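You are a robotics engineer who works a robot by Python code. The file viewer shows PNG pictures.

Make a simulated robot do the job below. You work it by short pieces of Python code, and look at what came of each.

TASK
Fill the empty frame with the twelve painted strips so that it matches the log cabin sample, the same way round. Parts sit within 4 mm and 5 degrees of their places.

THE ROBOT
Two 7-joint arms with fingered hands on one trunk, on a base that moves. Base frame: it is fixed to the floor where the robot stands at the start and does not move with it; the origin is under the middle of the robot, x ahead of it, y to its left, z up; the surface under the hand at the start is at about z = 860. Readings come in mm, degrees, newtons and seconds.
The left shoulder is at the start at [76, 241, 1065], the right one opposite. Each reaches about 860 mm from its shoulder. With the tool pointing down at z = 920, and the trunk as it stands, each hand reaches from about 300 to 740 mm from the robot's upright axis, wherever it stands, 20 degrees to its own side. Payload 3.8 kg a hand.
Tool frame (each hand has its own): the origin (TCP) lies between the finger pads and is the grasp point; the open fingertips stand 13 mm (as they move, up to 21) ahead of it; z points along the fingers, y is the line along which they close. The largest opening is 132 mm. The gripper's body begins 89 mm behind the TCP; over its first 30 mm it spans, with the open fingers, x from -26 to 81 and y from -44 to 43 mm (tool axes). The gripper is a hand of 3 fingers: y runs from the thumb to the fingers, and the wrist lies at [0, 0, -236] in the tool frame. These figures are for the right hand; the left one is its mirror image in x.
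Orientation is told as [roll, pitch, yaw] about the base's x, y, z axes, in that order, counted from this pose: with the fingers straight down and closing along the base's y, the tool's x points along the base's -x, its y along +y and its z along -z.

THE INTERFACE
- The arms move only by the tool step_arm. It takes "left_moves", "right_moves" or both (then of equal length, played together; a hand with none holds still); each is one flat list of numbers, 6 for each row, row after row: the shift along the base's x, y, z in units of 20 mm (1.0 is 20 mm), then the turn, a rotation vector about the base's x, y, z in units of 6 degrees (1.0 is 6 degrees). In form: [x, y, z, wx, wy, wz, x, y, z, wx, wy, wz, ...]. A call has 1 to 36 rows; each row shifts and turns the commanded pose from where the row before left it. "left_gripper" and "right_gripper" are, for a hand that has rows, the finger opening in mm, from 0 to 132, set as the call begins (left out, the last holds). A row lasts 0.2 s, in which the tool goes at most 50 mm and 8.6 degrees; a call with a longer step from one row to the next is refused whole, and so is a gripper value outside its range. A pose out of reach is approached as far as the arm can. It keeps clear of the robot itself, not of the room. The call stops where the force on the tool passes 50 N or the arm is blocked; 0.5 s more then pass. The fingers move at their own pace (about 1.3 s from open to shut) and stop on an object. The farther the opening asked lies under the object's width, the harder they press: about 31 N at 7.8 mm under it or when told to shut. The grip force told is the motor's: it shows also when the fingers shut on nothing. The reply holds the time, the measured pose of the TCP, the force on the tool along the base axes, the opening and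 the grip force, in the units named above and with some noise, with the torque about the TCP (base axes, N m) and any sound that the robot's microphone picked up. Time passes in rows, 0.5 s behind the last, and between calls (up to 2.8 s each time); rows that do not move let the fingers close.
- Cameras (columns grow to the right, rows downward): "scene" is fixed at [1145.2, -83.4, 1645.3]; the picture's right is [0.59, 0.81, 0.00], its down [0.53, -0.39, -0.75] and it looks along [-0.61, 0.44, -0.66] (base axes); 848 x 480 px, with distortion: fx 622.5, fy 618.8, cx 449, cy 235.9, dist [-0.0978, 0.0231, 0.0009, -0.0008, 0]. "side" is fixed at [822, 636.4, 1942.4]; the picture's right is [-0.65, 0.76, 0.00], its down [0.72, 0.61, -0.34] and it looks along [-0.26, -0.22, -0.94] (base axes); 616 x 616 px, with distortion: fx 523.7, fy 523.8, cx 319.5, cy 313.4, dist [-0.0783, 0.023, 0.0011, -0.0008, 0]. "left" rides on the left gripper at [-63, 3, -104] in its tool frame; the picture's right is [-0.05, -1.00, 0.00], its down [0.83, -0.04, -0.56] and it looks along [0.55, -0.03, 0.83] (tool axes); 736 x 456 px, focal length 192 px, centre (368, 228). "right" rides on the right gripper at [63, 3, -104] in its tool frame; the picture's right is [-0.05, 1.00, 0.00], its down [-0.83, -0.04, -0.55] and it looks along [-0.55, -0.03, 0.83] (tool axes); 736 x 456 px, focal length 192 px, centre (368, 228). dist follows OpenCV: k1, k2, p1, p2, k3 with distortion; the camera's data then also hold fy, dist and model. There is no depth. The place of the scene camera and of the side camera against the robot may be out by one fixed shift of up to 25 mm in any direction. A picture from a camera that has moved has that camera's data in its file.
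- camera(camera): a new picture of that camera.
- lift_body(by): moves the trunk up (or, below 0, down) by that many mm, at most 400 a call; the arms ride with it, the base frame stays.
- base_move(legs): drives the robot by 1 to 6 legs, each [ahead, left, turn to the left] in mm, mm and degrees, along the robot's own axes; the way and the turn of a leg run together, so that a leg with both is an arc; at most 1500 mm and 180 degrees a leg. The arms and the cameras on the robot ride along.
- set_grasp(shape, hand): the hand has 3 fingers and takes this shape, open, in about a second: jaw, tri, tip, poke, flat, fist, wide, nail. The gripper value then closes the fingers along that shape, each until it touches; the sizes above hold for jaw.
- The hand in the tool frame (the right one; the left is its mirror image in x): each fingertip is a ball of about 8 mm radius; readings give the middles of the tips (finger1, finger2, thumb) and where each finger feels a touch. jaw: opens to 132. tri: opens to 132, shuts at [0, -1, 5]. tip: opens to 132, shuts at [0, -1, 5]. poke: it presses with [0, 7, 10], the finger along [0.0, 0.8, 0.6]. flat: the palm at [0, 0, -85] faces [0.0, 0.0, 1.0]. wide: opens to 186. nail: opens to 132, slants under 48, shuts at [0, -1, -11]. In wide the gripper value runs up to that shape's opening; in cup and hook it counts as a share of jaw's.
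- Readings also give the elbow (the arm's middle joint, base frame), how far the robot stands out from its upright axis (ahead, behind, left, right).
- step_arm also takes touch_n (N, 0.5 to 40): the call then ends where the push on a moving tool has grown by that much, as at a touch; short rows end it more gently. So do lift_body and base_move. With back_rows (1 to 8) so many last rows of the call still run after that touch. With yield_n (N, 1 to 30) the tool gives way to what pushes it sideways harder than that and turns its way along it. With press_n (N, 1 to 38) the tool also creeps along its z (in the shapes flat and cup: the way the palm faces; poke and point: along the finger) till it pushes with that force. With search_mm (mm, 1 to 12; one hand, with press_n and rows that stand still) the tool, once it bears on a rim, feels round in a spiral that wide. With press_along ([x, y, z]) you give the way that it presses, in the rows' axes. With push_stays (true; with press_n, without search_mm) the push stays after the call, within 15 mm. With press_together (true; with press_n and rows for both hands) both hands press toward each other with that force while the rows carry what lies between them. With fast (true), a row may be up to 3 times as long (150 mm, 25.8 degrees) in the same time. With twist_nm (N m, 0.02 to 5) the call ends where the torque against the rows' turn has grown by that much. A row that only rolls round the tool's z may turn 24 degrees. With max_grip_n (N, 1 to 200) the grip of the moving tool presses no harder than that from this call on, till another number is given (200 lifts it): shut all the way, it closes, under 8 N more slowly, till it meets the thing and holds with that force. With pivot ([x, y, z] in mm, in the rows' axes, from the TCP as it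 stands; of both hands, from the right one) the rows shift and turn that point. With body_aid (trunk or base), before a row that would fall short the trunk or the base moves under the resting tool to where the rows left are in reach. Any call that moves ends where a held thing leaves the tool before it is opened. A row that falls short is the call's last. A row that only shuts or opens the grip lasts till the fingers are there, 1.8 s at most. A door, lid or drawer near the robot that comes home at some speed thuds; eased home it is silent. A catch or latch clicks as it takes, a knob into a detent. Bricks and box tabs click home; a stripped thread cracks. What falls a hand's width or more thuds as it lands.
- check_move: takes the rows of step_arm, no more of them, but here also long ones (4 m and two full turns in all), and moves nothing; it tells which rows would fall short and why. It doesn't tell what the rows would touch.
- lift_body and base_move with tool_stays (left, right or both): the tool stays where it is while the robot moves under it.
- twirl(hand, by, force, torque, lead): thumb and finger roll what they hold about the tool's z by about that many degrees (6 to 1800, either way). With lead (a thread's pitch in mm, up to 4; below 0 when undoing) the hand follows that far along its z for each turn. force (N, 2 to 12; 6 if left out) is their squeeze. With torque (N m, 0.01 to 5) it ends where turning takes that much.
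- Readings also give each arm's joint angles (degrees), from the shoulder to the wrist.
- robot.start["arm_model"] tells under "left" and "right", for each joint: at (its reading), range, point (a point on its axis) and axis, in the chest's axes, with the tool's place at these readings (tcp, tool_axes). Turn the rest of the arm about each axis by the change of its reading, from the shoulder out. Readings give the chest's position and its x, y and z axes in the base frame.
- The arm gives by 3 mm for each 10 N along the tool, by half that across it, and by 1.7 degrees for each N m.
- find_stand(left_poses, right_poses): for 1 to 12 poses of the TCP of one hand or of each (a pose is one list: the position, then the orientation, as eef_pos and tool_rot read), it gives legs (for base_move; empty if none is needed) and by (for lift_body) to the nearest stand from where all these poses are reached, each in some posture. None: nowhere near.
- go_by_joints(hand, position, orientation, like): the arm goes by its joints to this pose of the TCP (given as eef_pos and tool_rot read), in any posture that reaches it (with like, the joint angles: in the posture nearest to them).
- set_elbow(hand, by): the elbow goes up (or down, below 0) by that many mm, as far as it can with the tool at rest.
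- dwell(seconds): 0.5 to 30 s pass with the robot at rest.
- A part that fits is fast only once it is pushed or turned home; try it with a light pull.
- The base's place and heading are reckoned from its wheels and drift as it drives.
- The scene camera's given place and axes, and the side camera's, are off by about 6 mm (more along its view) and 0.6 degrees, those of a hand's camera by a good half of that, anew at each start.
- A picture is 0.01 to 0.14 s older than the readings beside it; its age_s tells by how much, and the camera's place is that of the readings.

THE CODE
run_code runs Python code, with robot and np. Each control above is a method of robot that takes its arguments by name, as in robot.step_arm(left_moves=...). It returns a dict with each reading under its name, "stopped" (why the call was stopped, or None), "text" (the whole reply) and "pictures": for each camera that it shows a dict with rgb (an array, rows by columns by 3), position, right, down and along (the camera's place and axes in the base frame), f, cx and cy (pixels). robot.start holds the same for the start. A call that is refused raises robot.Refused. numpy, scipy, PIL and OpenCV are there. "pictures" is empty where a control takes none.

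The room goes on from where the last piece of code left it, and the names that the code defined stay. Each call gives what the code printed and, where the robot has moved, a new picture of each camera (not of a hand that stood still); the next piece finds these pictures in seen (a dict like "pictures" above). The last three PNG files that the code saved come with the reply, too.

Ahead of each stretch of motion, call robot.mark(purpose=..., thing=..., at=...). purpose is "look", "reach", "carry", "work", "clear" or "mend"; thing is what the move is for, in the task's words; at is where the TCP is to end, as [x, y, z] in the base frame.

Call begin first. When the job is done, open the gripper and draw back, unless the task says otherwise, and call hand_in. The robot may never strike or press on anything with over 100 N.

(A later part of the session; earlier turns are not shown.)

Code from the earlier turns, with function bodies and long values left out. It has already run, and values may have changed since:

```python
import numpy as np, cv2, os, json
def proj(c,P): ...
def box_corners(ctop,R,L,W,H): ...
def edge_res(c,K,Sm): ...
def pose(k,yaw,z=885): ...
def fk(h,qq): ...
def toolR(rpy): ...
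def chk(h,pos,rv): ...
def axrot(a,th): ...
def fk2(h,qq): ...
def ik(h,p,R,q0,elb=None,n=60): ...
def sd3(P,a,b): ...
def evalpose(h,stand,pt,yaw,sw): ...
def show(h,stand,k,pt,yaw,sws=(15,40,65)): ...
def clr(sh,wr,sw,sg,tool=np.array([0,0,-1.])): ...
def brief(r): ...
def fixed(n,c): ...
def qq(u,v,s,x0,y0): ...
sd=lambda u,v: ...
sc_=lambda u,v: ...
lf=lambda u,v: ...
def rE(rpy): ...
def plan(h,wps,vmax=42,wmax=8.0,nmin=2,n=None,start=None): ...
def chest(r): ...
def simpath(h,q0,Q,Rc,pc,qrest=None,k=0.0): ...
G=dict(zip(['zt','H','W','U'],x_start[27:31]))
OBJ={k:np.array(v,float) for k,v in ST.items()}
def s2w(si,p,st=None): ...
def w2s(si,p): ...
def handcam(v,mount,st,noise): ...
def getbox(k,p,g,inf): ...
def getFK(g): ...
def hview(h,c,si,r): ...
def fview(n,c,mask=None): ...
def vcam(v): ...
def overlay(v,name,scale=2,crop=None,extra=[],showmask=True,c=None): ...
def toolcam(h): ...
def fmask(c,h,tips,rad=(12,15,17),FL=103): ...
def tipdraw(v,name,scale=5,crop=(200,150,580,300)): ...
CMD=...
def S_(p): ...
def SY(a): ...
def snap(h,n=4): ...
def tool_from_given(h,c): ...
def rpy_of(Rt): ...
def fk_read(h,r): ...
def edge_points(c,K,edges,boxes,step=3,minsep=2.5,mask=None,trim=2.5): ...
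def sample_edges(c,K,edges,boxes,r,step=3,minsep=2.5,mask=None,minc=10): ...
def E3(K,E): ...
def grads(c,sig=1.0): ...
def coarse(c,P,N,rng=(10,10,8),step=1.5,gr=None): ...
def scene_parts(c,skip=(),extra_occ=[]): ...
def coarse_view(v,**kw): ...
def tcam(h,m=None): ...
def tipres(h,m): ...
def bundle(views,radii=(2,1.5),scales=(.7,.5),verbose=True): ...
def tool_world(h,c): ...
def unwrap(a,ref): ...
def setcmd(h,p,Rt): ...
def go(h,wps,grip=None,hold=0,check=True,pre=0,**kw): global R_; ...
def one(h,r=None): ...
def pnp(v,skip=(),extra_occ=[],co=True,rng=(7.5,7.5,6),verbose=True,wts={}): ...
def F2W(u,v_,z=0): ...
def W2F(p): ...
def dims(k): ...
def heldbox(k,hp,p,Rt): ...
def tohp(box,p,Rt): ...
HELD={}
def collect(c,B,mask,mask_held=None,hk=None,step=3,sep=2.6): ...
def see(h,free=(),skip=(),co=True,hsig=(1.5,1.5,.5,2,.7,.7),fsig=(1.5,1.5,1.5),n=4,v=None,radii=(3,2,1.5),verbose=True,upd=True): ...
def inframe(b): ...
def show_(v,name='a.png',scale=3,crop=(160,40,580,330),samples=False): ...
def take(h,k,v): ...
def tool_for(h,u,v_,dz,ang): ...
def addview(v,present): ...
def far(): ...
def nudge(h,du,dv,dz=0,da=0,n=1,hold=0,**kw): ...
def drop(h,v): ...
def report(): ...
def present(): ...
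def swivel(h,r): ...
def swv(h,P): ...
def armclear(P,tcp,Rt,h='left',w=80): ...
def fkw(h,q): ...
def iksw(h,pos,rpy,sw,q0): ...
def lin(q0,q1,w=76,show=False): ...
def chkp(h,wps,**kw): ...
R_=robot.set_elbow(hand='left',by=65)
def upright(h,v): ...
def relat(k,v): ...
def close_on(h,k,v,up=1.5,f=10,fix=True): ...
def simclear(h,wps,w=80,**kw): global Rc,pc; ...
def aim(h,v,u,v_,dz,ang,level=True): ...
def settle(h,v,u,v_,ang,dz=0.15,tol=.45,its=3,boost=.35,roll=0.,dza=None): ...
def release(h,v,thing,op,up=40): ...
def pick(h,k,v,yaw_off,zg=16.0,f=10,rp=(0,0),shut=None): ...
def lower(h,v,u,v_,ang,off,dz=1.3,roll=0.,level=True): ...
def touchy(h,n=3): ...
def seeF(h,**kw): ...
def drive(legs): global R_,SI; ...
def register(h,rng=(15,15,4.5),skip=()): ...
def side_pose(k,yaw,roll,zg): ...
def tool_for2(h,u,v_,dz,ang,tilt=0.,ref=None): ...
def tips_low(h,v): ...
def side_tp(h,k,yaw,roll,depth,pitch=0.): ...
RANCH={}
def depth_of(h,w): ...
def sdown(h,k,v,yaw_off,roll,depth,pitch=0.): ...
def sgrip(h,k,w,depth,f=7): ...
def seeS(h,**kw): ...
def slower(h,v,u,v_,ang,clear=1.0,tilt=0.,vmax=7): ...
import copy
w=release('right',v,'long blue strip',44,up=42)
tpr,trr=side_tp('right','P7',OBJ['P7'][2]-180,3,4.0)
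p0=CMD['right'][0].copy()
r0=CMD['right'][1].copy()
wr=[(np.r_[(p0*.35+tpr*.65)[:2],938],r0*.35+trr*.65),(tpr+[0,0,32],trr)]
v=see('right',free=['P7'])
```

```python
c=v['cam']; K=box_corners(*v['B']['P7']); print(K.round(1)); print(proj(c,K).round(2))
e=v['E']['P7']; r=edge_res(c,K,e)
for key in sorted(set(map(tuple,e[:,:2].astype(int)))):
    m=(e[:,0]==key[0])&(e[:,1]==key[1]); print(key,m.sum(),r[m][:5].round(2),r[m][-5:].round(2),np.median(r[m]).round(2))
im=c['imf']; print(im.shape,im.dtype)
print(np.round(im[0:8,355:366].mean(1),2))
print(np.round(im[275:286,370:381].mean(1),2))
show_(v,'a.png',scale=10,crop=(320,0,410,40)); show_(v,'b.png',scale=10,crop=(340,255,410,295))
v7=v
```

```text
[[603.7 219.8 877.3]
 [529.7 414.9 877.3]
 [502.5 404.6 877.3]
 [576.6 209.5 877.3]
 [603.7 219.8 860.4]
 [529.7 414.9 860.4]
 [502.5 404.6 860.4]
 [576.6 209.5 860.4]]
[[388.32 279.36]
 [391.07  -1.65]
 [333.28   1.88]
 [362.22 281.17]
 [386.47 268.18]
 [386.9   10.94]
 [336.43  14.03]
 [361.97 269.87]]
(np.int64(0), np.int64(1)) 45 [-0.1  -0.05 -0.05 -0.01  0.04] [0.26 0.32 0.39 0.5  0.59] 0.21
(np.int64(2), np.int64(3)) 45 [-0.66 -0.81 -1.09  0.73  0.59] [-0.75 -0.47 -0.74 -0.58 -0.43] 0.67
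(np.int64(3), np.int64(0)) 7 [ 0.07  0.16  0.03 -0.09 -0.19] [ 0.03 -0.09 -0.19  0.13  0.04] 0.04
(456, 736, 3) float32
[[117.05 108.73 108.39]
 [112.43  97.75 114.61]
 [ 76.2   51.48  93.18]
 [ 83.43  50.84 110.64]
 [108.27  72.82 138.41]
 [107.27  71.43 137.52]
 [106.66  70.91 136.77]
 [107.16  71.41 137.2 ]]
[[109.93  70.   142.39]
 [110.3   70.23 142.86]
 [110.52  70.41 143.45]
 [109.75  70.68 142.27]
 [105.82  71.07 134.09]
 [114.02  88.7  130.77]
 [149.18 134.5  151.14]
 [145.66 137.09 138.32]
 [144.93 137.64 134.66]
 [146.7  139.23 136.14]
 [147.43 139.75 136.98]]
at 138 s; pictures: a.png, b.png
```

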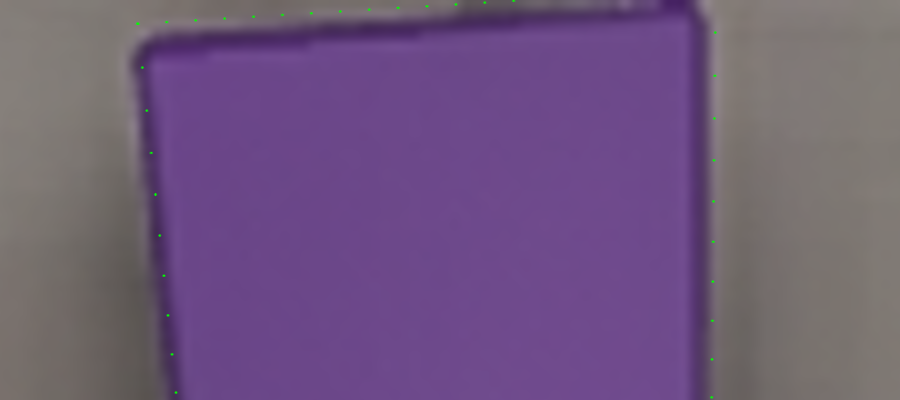

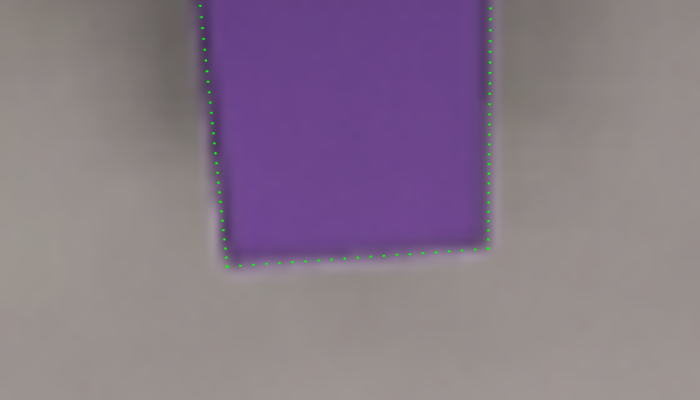

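```python
OBJ['P7'][:2]+=(v['Rt']@[-.35,-.2,0])[:2]
P7T=OBJ['P7'].copy()
w=sdown('right','P7',v,-180,3,4.0); print(OBJ['P7']-P7T)
w=sgrip('right','P7',w,4.0); print(OBJ['P7']-P7T); show_(w,'a.png',scale=2,crop=None); w7=w
print('from the earlier picture', tohp(getbox('P7',P7T,G,False),w['p'],w['Rt']).round(2))
```

```text
see [-1.5  0.   0. ] 0.82 noise [ 0.4 -0.6  1.9 -0.3 -0.1 -0. ] {'B4': (110, 0.3), 'P7': (98, 0.19), 'K4': (70, 0.12), 'B5': (8, 0.41), 'F': (230, 0.31)}
  tool [553.   310.97 879.07] [  2.96   0.13 -69.06]  minus cmd [ 0.22 -0.75  0.61] 0.16
P7 in tool [  1.38   0.02   1.76 179.85   0.14   2.96] depth of tips [3.38 3.43 4.42]
[-0.45097122  0.47496341  0.00880215]
t140.4 right [554.5, 314.2, 879.7] [3.0, 0.3, -68.9] F [-0.2, -0.4, 0.2] w 27.0 g 7.4 tips [[11.8, 21.1, 5.3], [-11.9, 21.0, 5.2], [0.4, -21.1, 4.6]] 
     q [94.7, 1.1, -72.5, 38.3, 81.9, -81.9, 28.4] elb [326.7, 105.7, 1145.9] {'right_touch': [[11.9, 14.2, 5.1], [-12.0, 15.5, 4.6], [0.9, -14.3, 4.6]]}
 see [0.  1.5 1.5] 0.85 noise [ 0.4 -0.1  1.8 -0.2 -0.1  0.1] {'B4': (109, 0.37), 'P7': (98, 0.33), 'K4': (74, 0.16), 'B5': (8, 0.08), 'F': (230, 0.26)}
  tool [553.22 310.97 879.4 ] [  3.07   0.18 -69.14]  minus cmd [ 0.22 -0.01  0.33] -0.08
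held [  1.12  -0.07   2.08 179.63   0.2    3.06] depth of tips [3.   3.07 4.14] touch y 0.27499999999999947
[-0.21066914  0.20543037 -0.28923084]
from the earlier picture [  0.85   0.05   2.09 179.92   0.18   3.07]
at 140 s; pictures: scene, right, side, a.png
```

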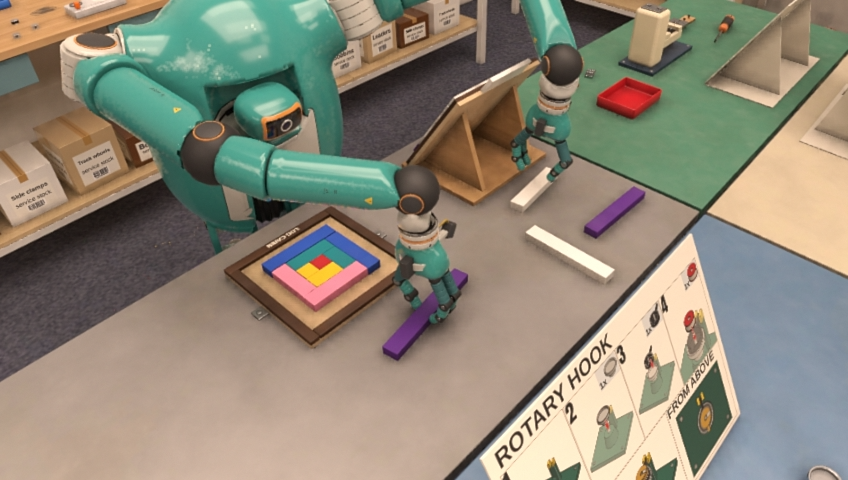

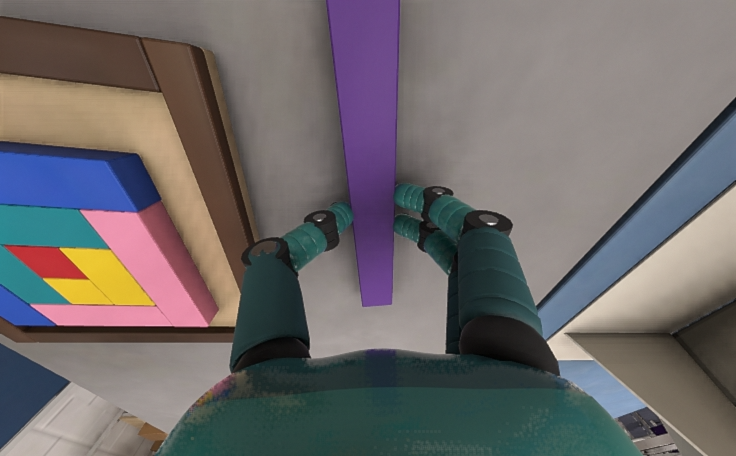

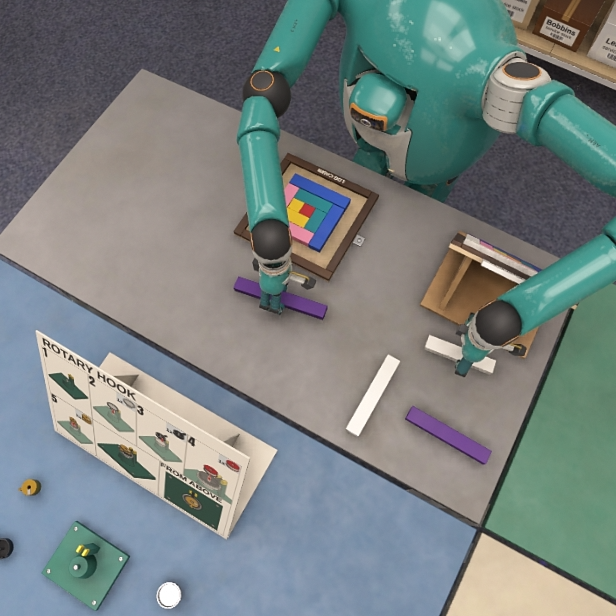

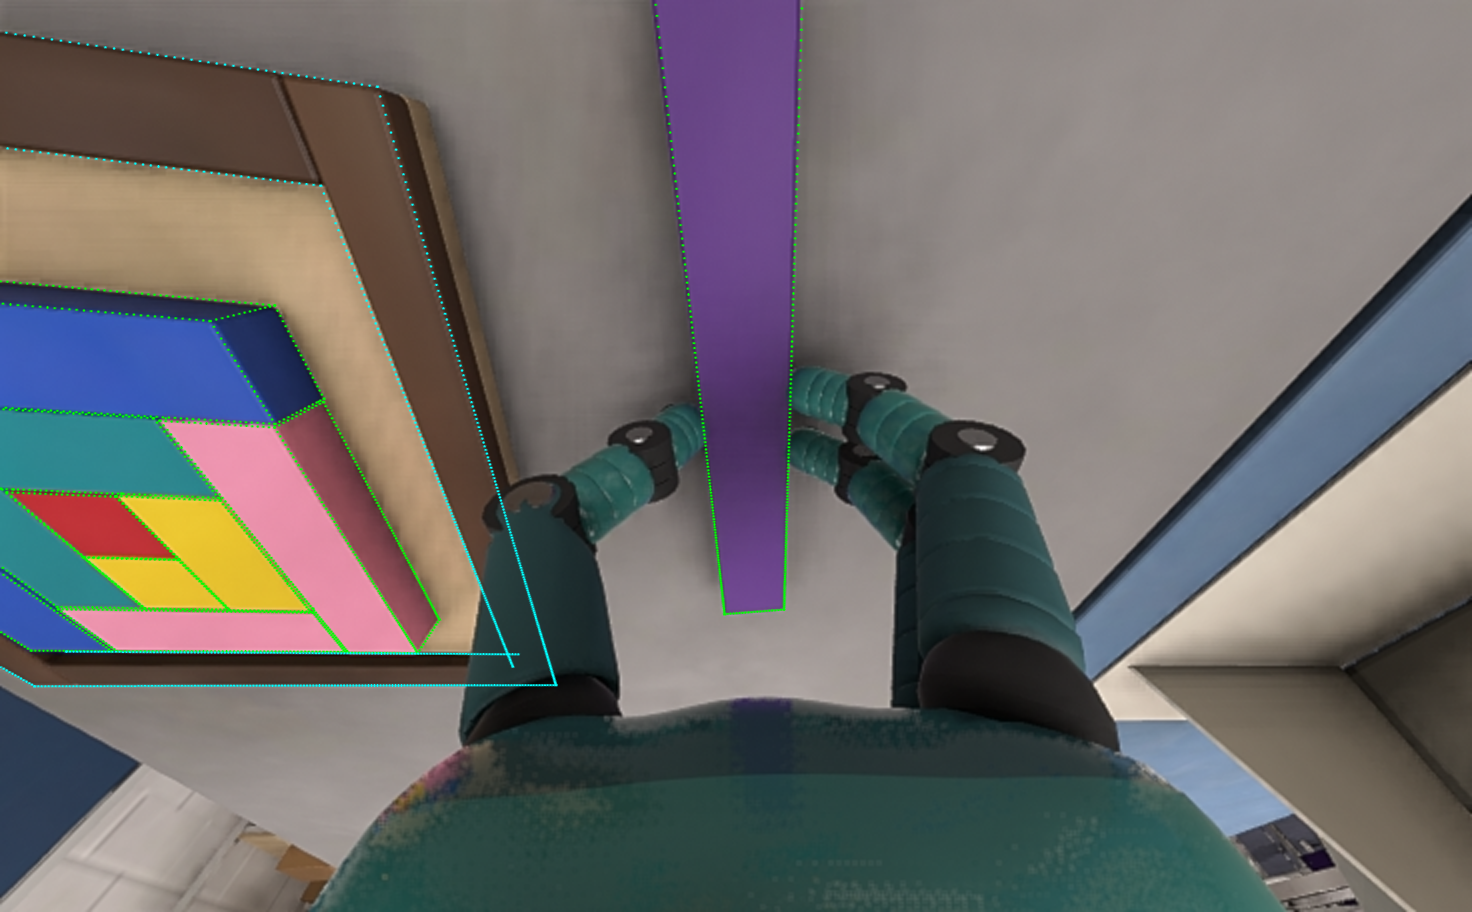

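```python
XANCH={'right':.95}
def seeS(h,**kw):
    kw.setdefault('hsig',(.15,.4,.3,1.5,1.0,.3))
    if h in XANCH: HELD[h][1][0]=XANCH[h]
    return seeF(h,roll=RANCH[h],**kw)
upright('right',w)
tp,tr=tool_for2('right',-93.5,0,26,90); print(tp,tr)
p0=CMD['right'][0].copy(); r0=CMD['right'][1].copy()
wps=[(p0+[0,0,22],r0),(np.r_[(p0*.85+tp*.15)[:2],p0[2]+44],r0*.85+tr*.15),(np.r_[(p0*.12+tp*.88)[:2],tp[2]+11],r0*.1+tr*.9),(tp,tr)]
print(chkp('right',wps+[(tp-[0,0,14],tr)]))
robot.mark(purpose='carry',thing='longest purple strip',at=[round(a) for a in S_(tool_for2('right',-89.7,0,12,90)[0])])
go('right',wps,vmax=26); one('right')
v=seeS('right'); print(tips_low('right',v)); show_(v,'a.png',crop=(120,0,620,330))
```

```text
[263.60676159 199.71663772 913.97856037] [  3.06595741   0.17879732 -78.13855816]
every row is in reach
t143.9 right [264.0, 201.5, 914.0] [3.2, 0.5, -78.2] F [0.4, 0.2, -0.1] w 26.9 g 6.6 tips [[11.8, 21.1, 5.3], [-11.9, 21.0, 5.2], [-0.3, -21.4, 3.6]] 
     q [86.5, 35.2, -75.6, 133.6, 78.6, -90.1, 98.0] elb [323.9, -94.1, 1156.1] {'right_touch': [[11.9, 15.7, 4.7], [-12.2, 14.5, 4.9], [-0.8, -14.6, 3.9]]}
 see [ 0.  -1.5  0. ] 0.92 noise [ 0.1 -0.8 -0.2  0.   0.1  0. ] {'T3': (18, 0.27), 'B4': (80, 0.1), 'K4': (46, 0.17), 'B5': (49, 0.21), 'P7': (92, 0.32), 'F': (162, 0.18)}
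  tool [262.75 200.39 914.1 ] [  3.22   0.34 -78.45]  minus cmd [-0.86  0.68  0.12] -0.31
  held [  0.97   0.     2.34 179.72   0.07   3.08] | in frame [-94.1    0.69  25.87  -0.22  -0.29  -0.14]
[15.22 15.08 13.93]
at 144 s; pictures: scene, right, side, a.png
```

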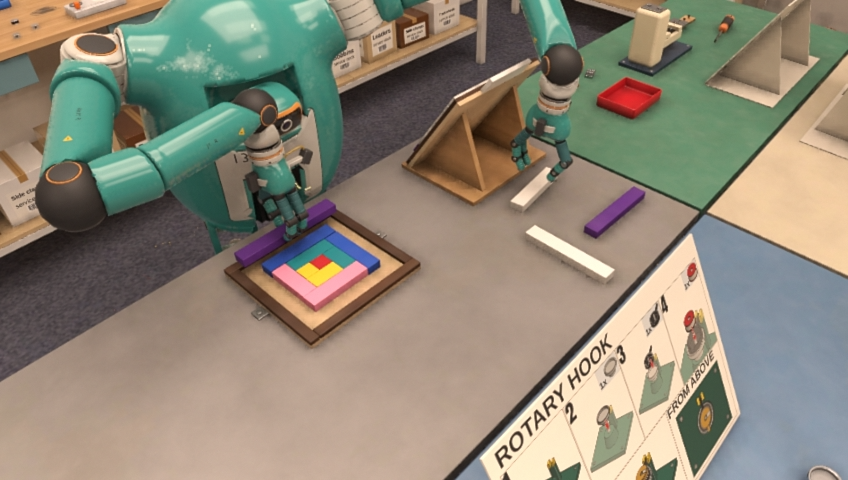

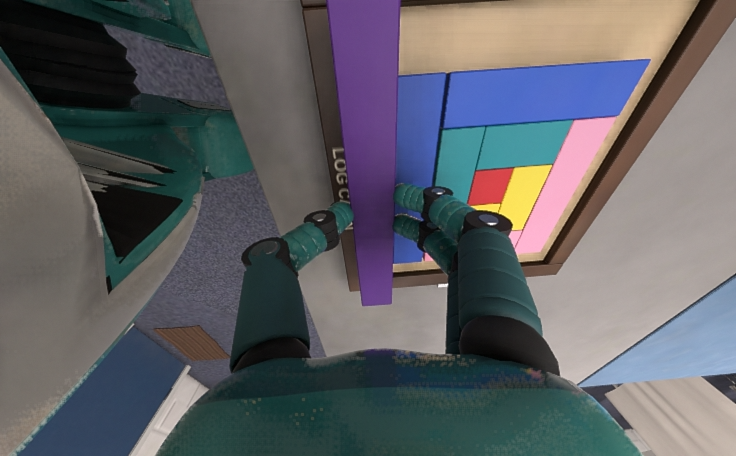

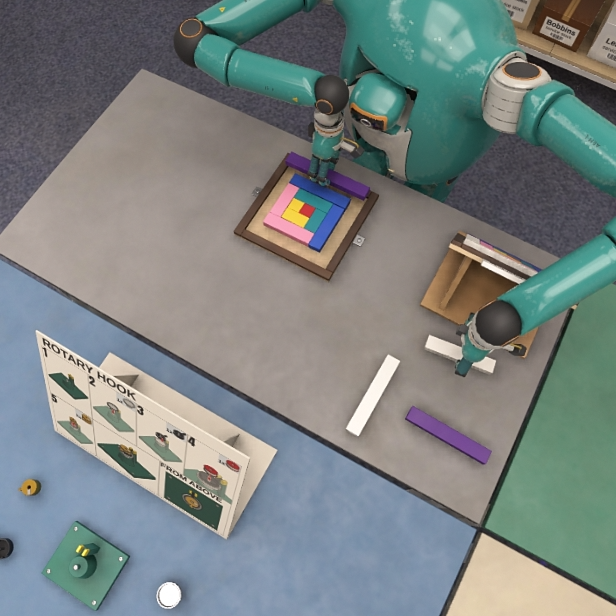

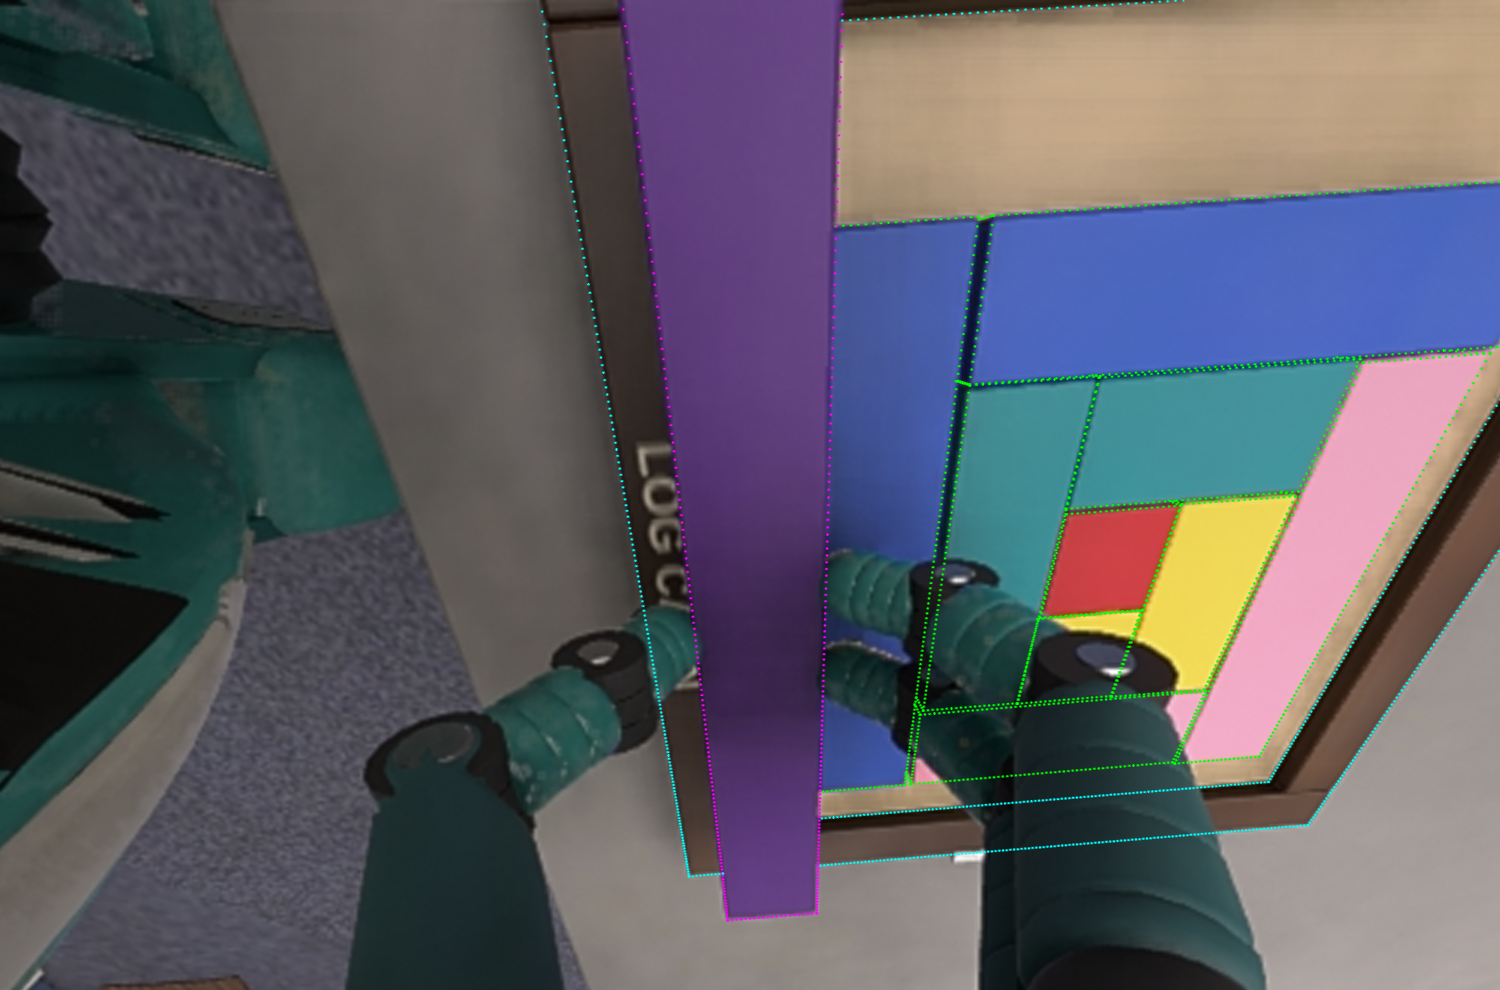

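```python
v=slower('right',v,-92.6,0.1,90,clear=1.4); show_(v,'a.png',crop=(120,0,620,330))
```

```text
t144.9 right [265.6, 201.5, 901.1] [3.5, 0.0, -77.8] F [-0.5, -0.5, -0.6] w 26.9 g 6.8 tips [[11.8, 21.1, 5.3], [-11.9, 21.0, 5.2], [-0.3, -21.4, 3.6]] 
     q [85.3, 34.8, -77.5, 133.1, 75.9, -89.6, 97.3] elb [324.2, -90.6, 1147.1] {'right_touch': [[12.1, 15.3, 5.0], [-11.8, 15.7, 5.4], [-0.2, -15.0, 4.8]]}
 see [-1.5  0.   0. ] 0.95 noise [1.  0.2 0.3 0.  0.1 0. ] {'T3': (18, 0.31), 'B4': (85, 0.08), 'K4': (46, 0.21), 'B5': (56, 0.24), 'P7': (65, 0.25), 'F': (157, 0.18)}
  tool [264.09 199.53 899.97] [  3.52  -0.04 -77.95]  minus cmd [-0.25 -0.6  -0.45] 0.29
  held [  0.96   0.07   2.28 179.76   0.01   3.08] | in frame [-92.89  -0.44  11.79   0.32   0.04  -0.44]
  tips over tops [ 1.12  1.14 -0.31]
at 145 s; pictures: scene, right, side, a.png
```

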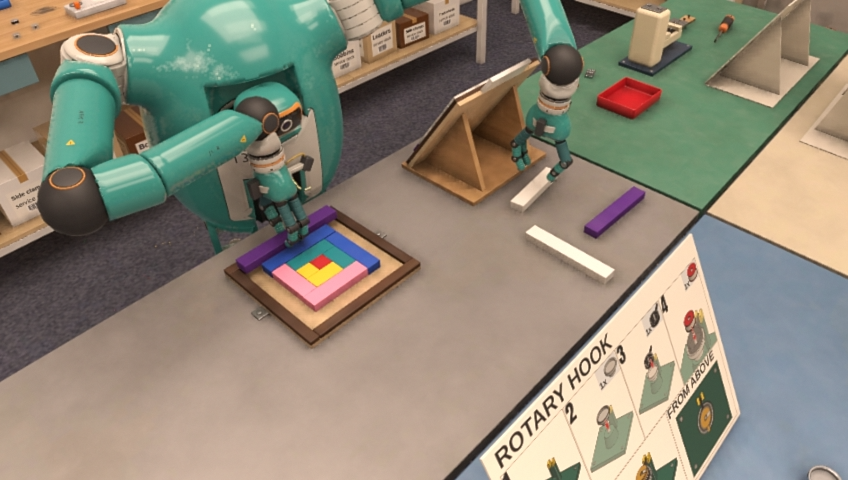

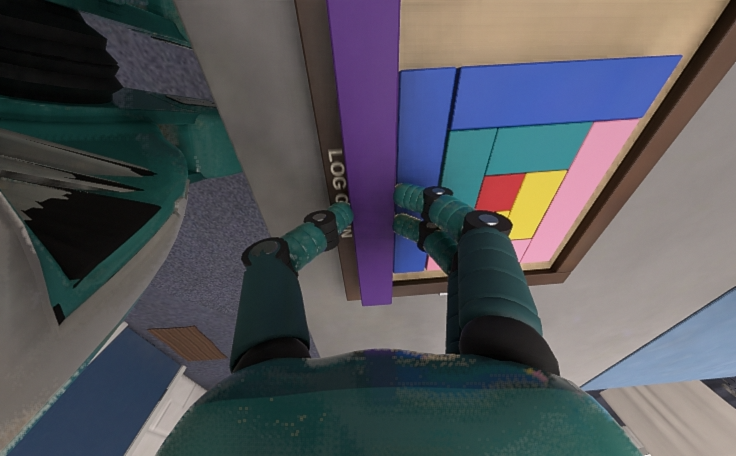

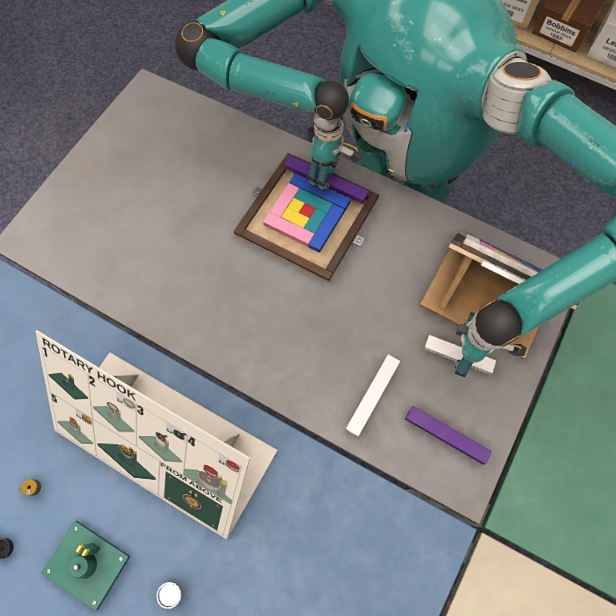

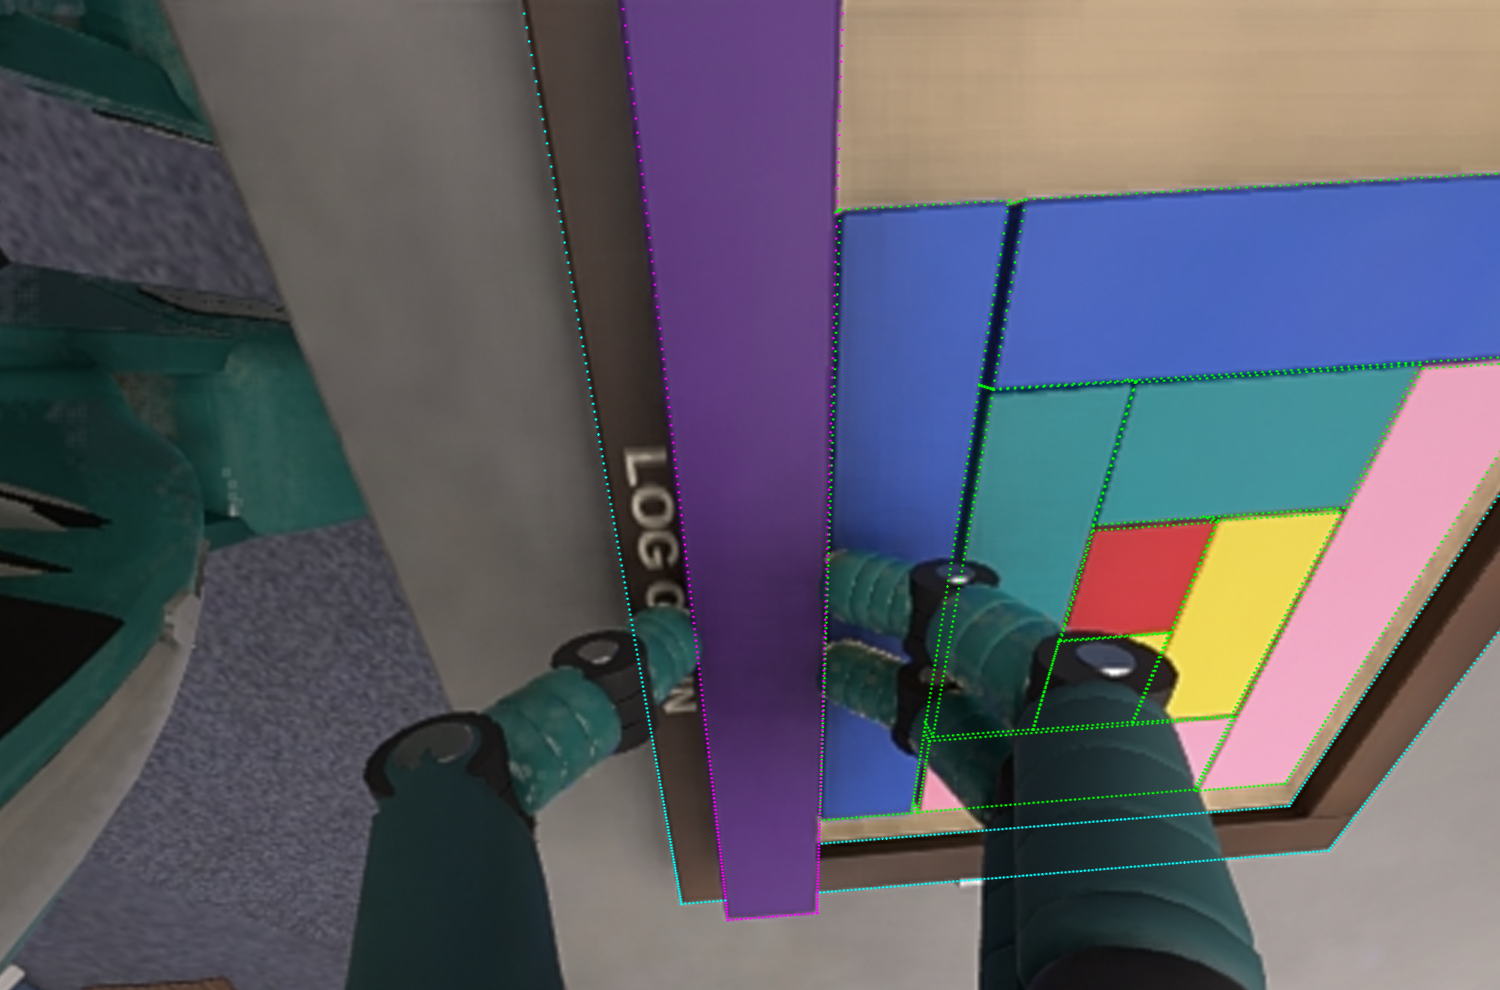

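```python
upright('right',v); nudge('right',4.0,.4,.2,da=-.15,n=2,hold=2); one('right'); print(R_.get('right_mean force'))
OBJ['B5'][:2]=F2W(-60.1,-.15)[:2]
v=seeS('right',free=['B5']); print(tips_low('right',v)); report(); show_(v,'a.png',crop=(120,0,620,330))
```

```text
t145.8 right [267.4, 201.5, 900.4] [3.5, 0.1, -77.8] F [0.4, 0.5, 0.2] w 26.9 g 7.1 tips [[11.8, 21.1, 5.3], [-11.9, 21.0, 5.2], [-0.3, -21.4, 3.6]] 
     q [85.3, 34.6, -77.4, 132.3, 75.9, -89.5, 96.7] elb [322.2, -91.8, 1145.2] {'right_touch': [[11.9, 14.7, 5.2], [-11.6, 15.2, 5.5], [0.3, -14.4, 4.5]]}
[0.03, 0.03, -0.78]
 see [ 0.  -1.5  1.5] 0.94 noise [ 0.2 -1.5  0.4 -0.   0.  -0. ] {'Y2': (1, 1.01), 'T3': (15, 0.15), 'B4': (85, 0.14), 'K4': (45, 0.25), 'B5': (51, 0.07), 'P7': (90, 0.24), 'F': (157, 0.13)}
  tool [267.4  200.82 899.72] [  3.44  -0.02 -77.93]  minus cmd [-0.53  0.1  -0.45] 0.17
  held [  0.96  -0.15   2.3  179.64   0.03   3.08] | in frame [-89.62   0.16  11.51   0.22   0.03  -0.36]
[ 0.85  0.86 -0.53]
   Y1 off u,v [-0.4   0.47] deg 0.27
   Y2 off u,v [-0.77  0.17] deg -0.24
   T2 off u,v [-0.47  0.38] deg 0.06
   T3 off u,v [0.53 0.6 ] deg -0.01
   K3 off u,v [-0.2   0.17] deg 0.25
   K4 off u,v [-0.13 -0.31] deg 0.11
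   B4 off u,v [ 0.44 -0.01] deg 0.08
   B5 off u,v [-0.29 -0.07] deg 0.26
   R1 off u,v [-0.   -0.12] deg 0.1
at 146 s; pictures: scene, right, side, a.png
```

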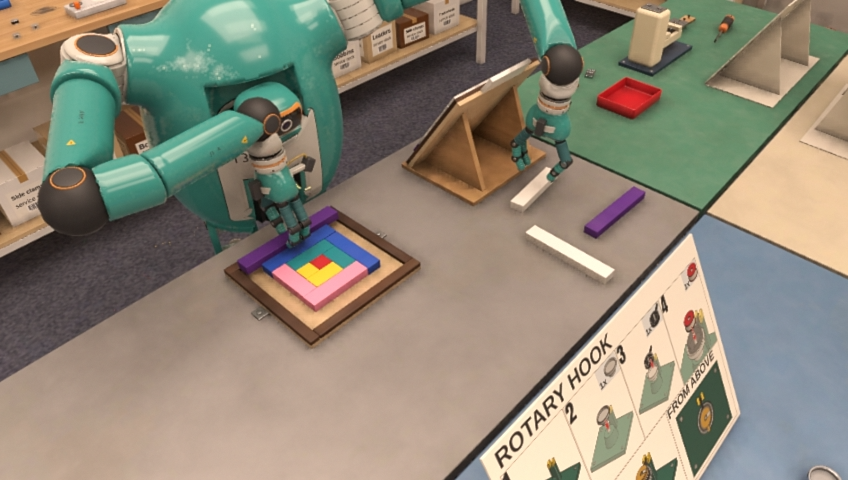

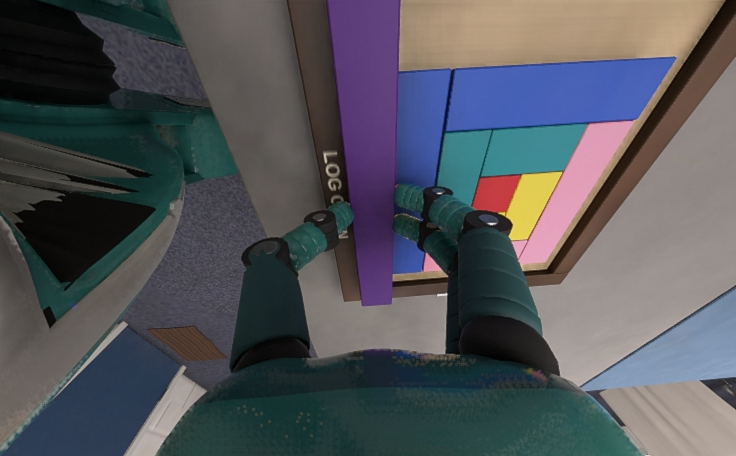

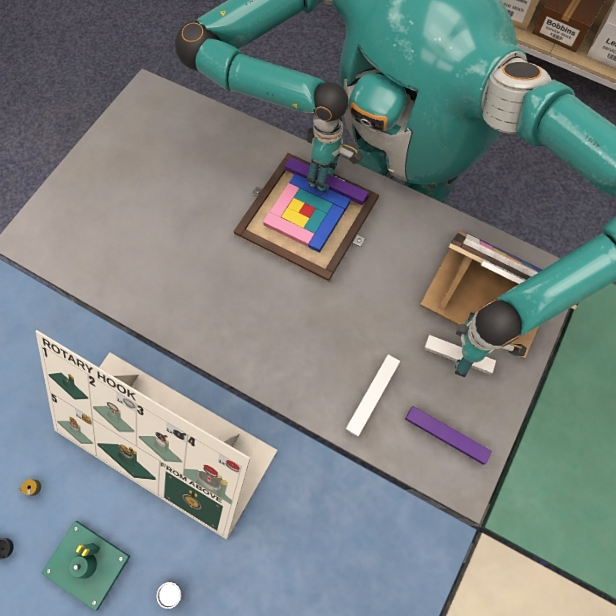

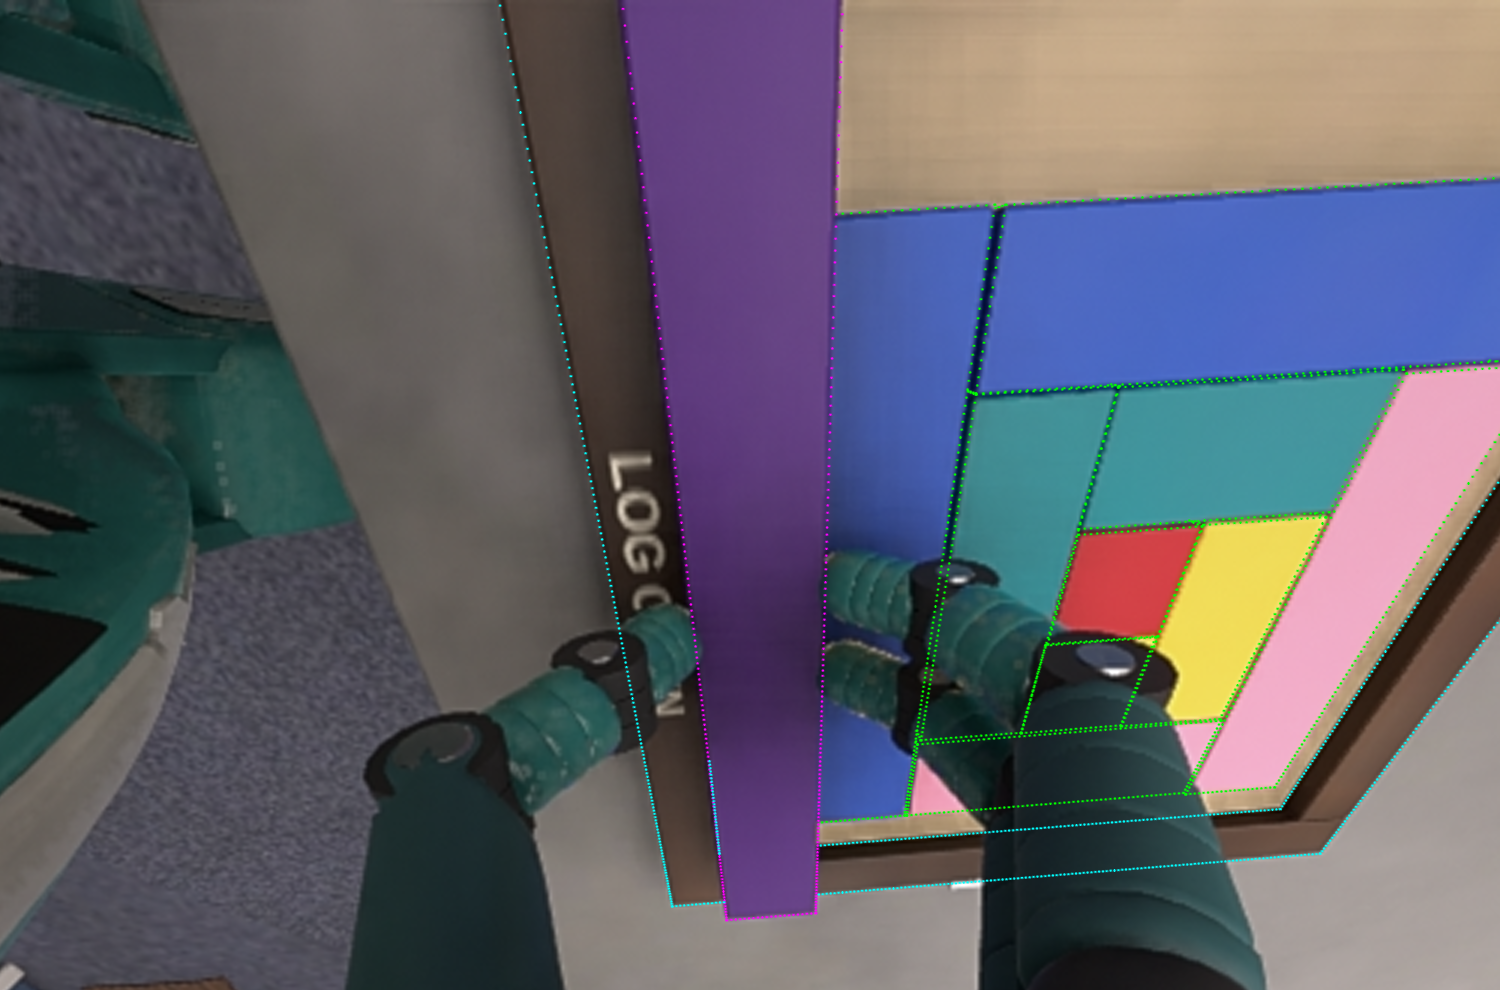

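```python
def letgo(h,v,thing,op=31.5):
    k=HELD[h][0]; drop(h,v); upright(h,v)
    robot.mark(purpose='clear',thing=thing,at=[round(a) for a in S_(CMD[h][0]+[0,0,40])])
    go(h,[],hold=2,grip=op); one(h)
    w=see(h,skip=far(),free=[k]); report(); return w
w=letgo('right',v,'longest purple strip'); show_(w,'a.png',crop=(120,0,620,330))
```

```text
t146.8 right [267.4, 201.5, 900.6] [3.5, 0.0, -77.7] F [0.2, 0.2, 0.4] w 31.2 g 0.0 tips [[12.1, 22.7, 5.2], [-12.3, 23.0, 4.7], [-0.3, -24.0, 4.6]] 
     q [85.3, 34.6, -77.4, 132.4, 76.0, -89.5, 96.7] elb [322.2, -91.8, 1145.2] {}
 see [ 0.  -1.5  1.5] 0.91 noise [-0.3 -1.8  0.6 -0.1  0.1  0. ] {'T3': (14, 0.22), 'B4': (85, 0.13), 'P7': (22, 0.07), 'K4': (45, 0.22), 'B5': (54, 0.56), 'F': (169, 0.21)}
  tool [267.14 200.84 899.59] [  3.59  -0.11 -77.94]  minus cmd [-0.27  0.02 -0.13] -0.01
   Y1 off u,v [-0.4   0.47] deg 0.27
   Y2 off u,v [-0.77  0.17] deg -0.24
   T2 off u,v [-0.47  0.38] deg 0.06
   T3 off u,v [0.53 0.6 ] deg -0.01
   K3 off u,v [-0.2   0.17] deg 0.25
   K4 off u,v [-0.13 -0.31] deg 0.11
   B4 off u,v [ 0.44 -0.01] deg 0.08
   B5 off u,v [-0.29 -0.07] deg 0.26
   P7 off u,v [ 0.49 -0.  ] deg 0.24
   R1 off u,v [-0.   -0.12] deg 0.1
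at 147 s; pictures: scene, right, side, a.png
```

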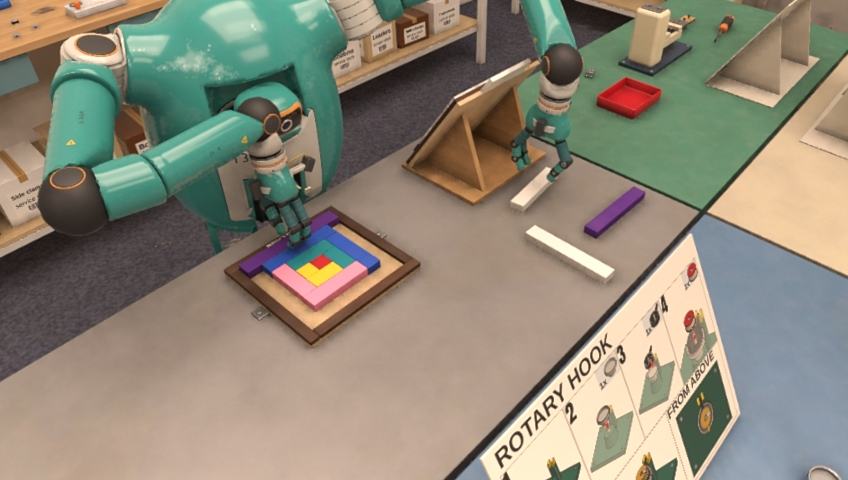

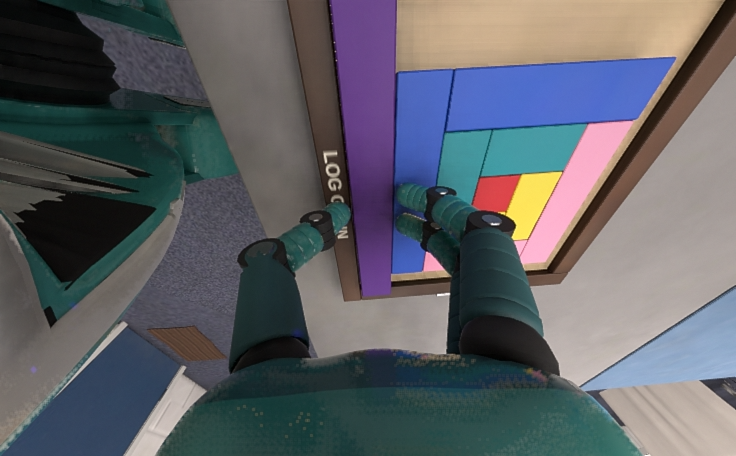

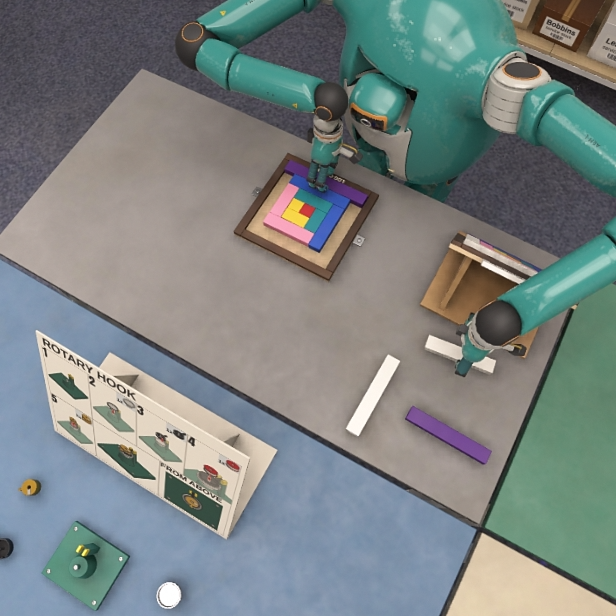

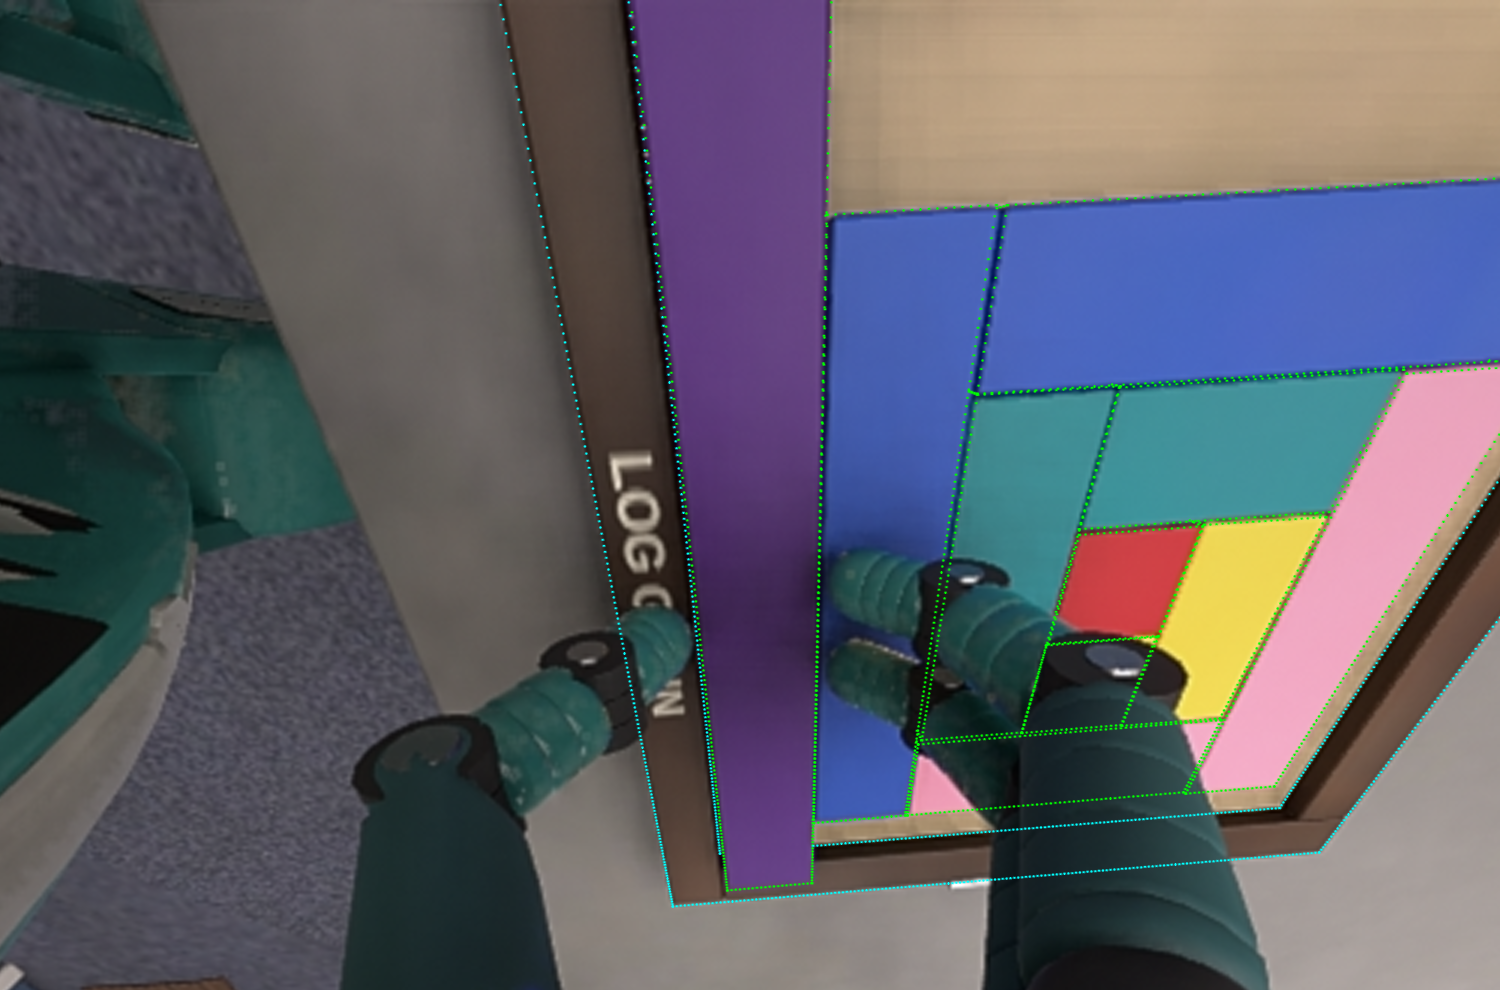

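```python
OBJ['B5'][:2]=F2W(-59.7,-.07)[:2]
upright('right',w); p0=CMD['right'][0].copy(); r0=CMD['right'][1].copy()
pe=np.array([350,-70,975.]); re=np.array([0,0,-30.])
wps=[(p0+[0,0,30],r0),(np.r_[(p0*.7+pe*.3)[:2],960],r0*.75+re*.25),(pe,re)]
print(chkp('right',wps))
robot.mark(purpose='clear',thing='longest purple strip',at=[round(a) for a in S_(pe)])
go('right',wps,grip=70,vmax=34); one('right')
vr=see('right',skip=far(),free=['P7','B5']); report(); upright('right',vr); show_(vr,'a.png',scale=4,crop=(400,0,736,280))
```

```text
every row is in reach
t149.8 right [352.2, -68.5, 976.3] [0.0, 0.1, -29.8] F [0.0, -0.1, -0.8] w 69.1 g 0.0 tips [[12.2, 43.1, 5.1], [-11.6, 43.1, 4.8], [-0.6, -44.0, 4.2]] 
     q [75.9, 84.2, -62.0, 123.9, 96.3, -86.6, -8.4] elb [145.8, -285.0, 1227.7] {}
 see [ 3.   3.  -4.5] 0.94 noise [-1.2  0.6 -1.7  0.  -0.   0. ] {'K4': (51, 0.18), 'K3': (55, 0.15), 'F': (179, 0.14)}
  tool [347.38 -72.34 978.32] [ -0.03   0.03 -30.09]  minus cmd [-2.62 -2.34  3.32] -0.09
   Y1 off u,v [-0.4   0.47] deg 0.27
   Y2 off u,v [-0.77  0.17] deg -0.24
   T2 off u,v [-0.47  0.38] deg 0.06
   T3 off u,v [0.53 0.6 ] deg -0.01
   K3 off u,v [-0.2   0.17] deg 0.25
   K4 off u,v [-0.13 -0.31] deg 0.11
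   B4 off u,v [ 0.44 -0.01] deg 0.08
   B5 off u,v [ 0.17 -0.07] deg 0.26
   P7 off u,v [ 0.49 -0.  ] deg 0.24
   R1 off u,v [-0.   -0.12] deg 0.1
at 150 s; pictures: scene, right, side, a.png
```

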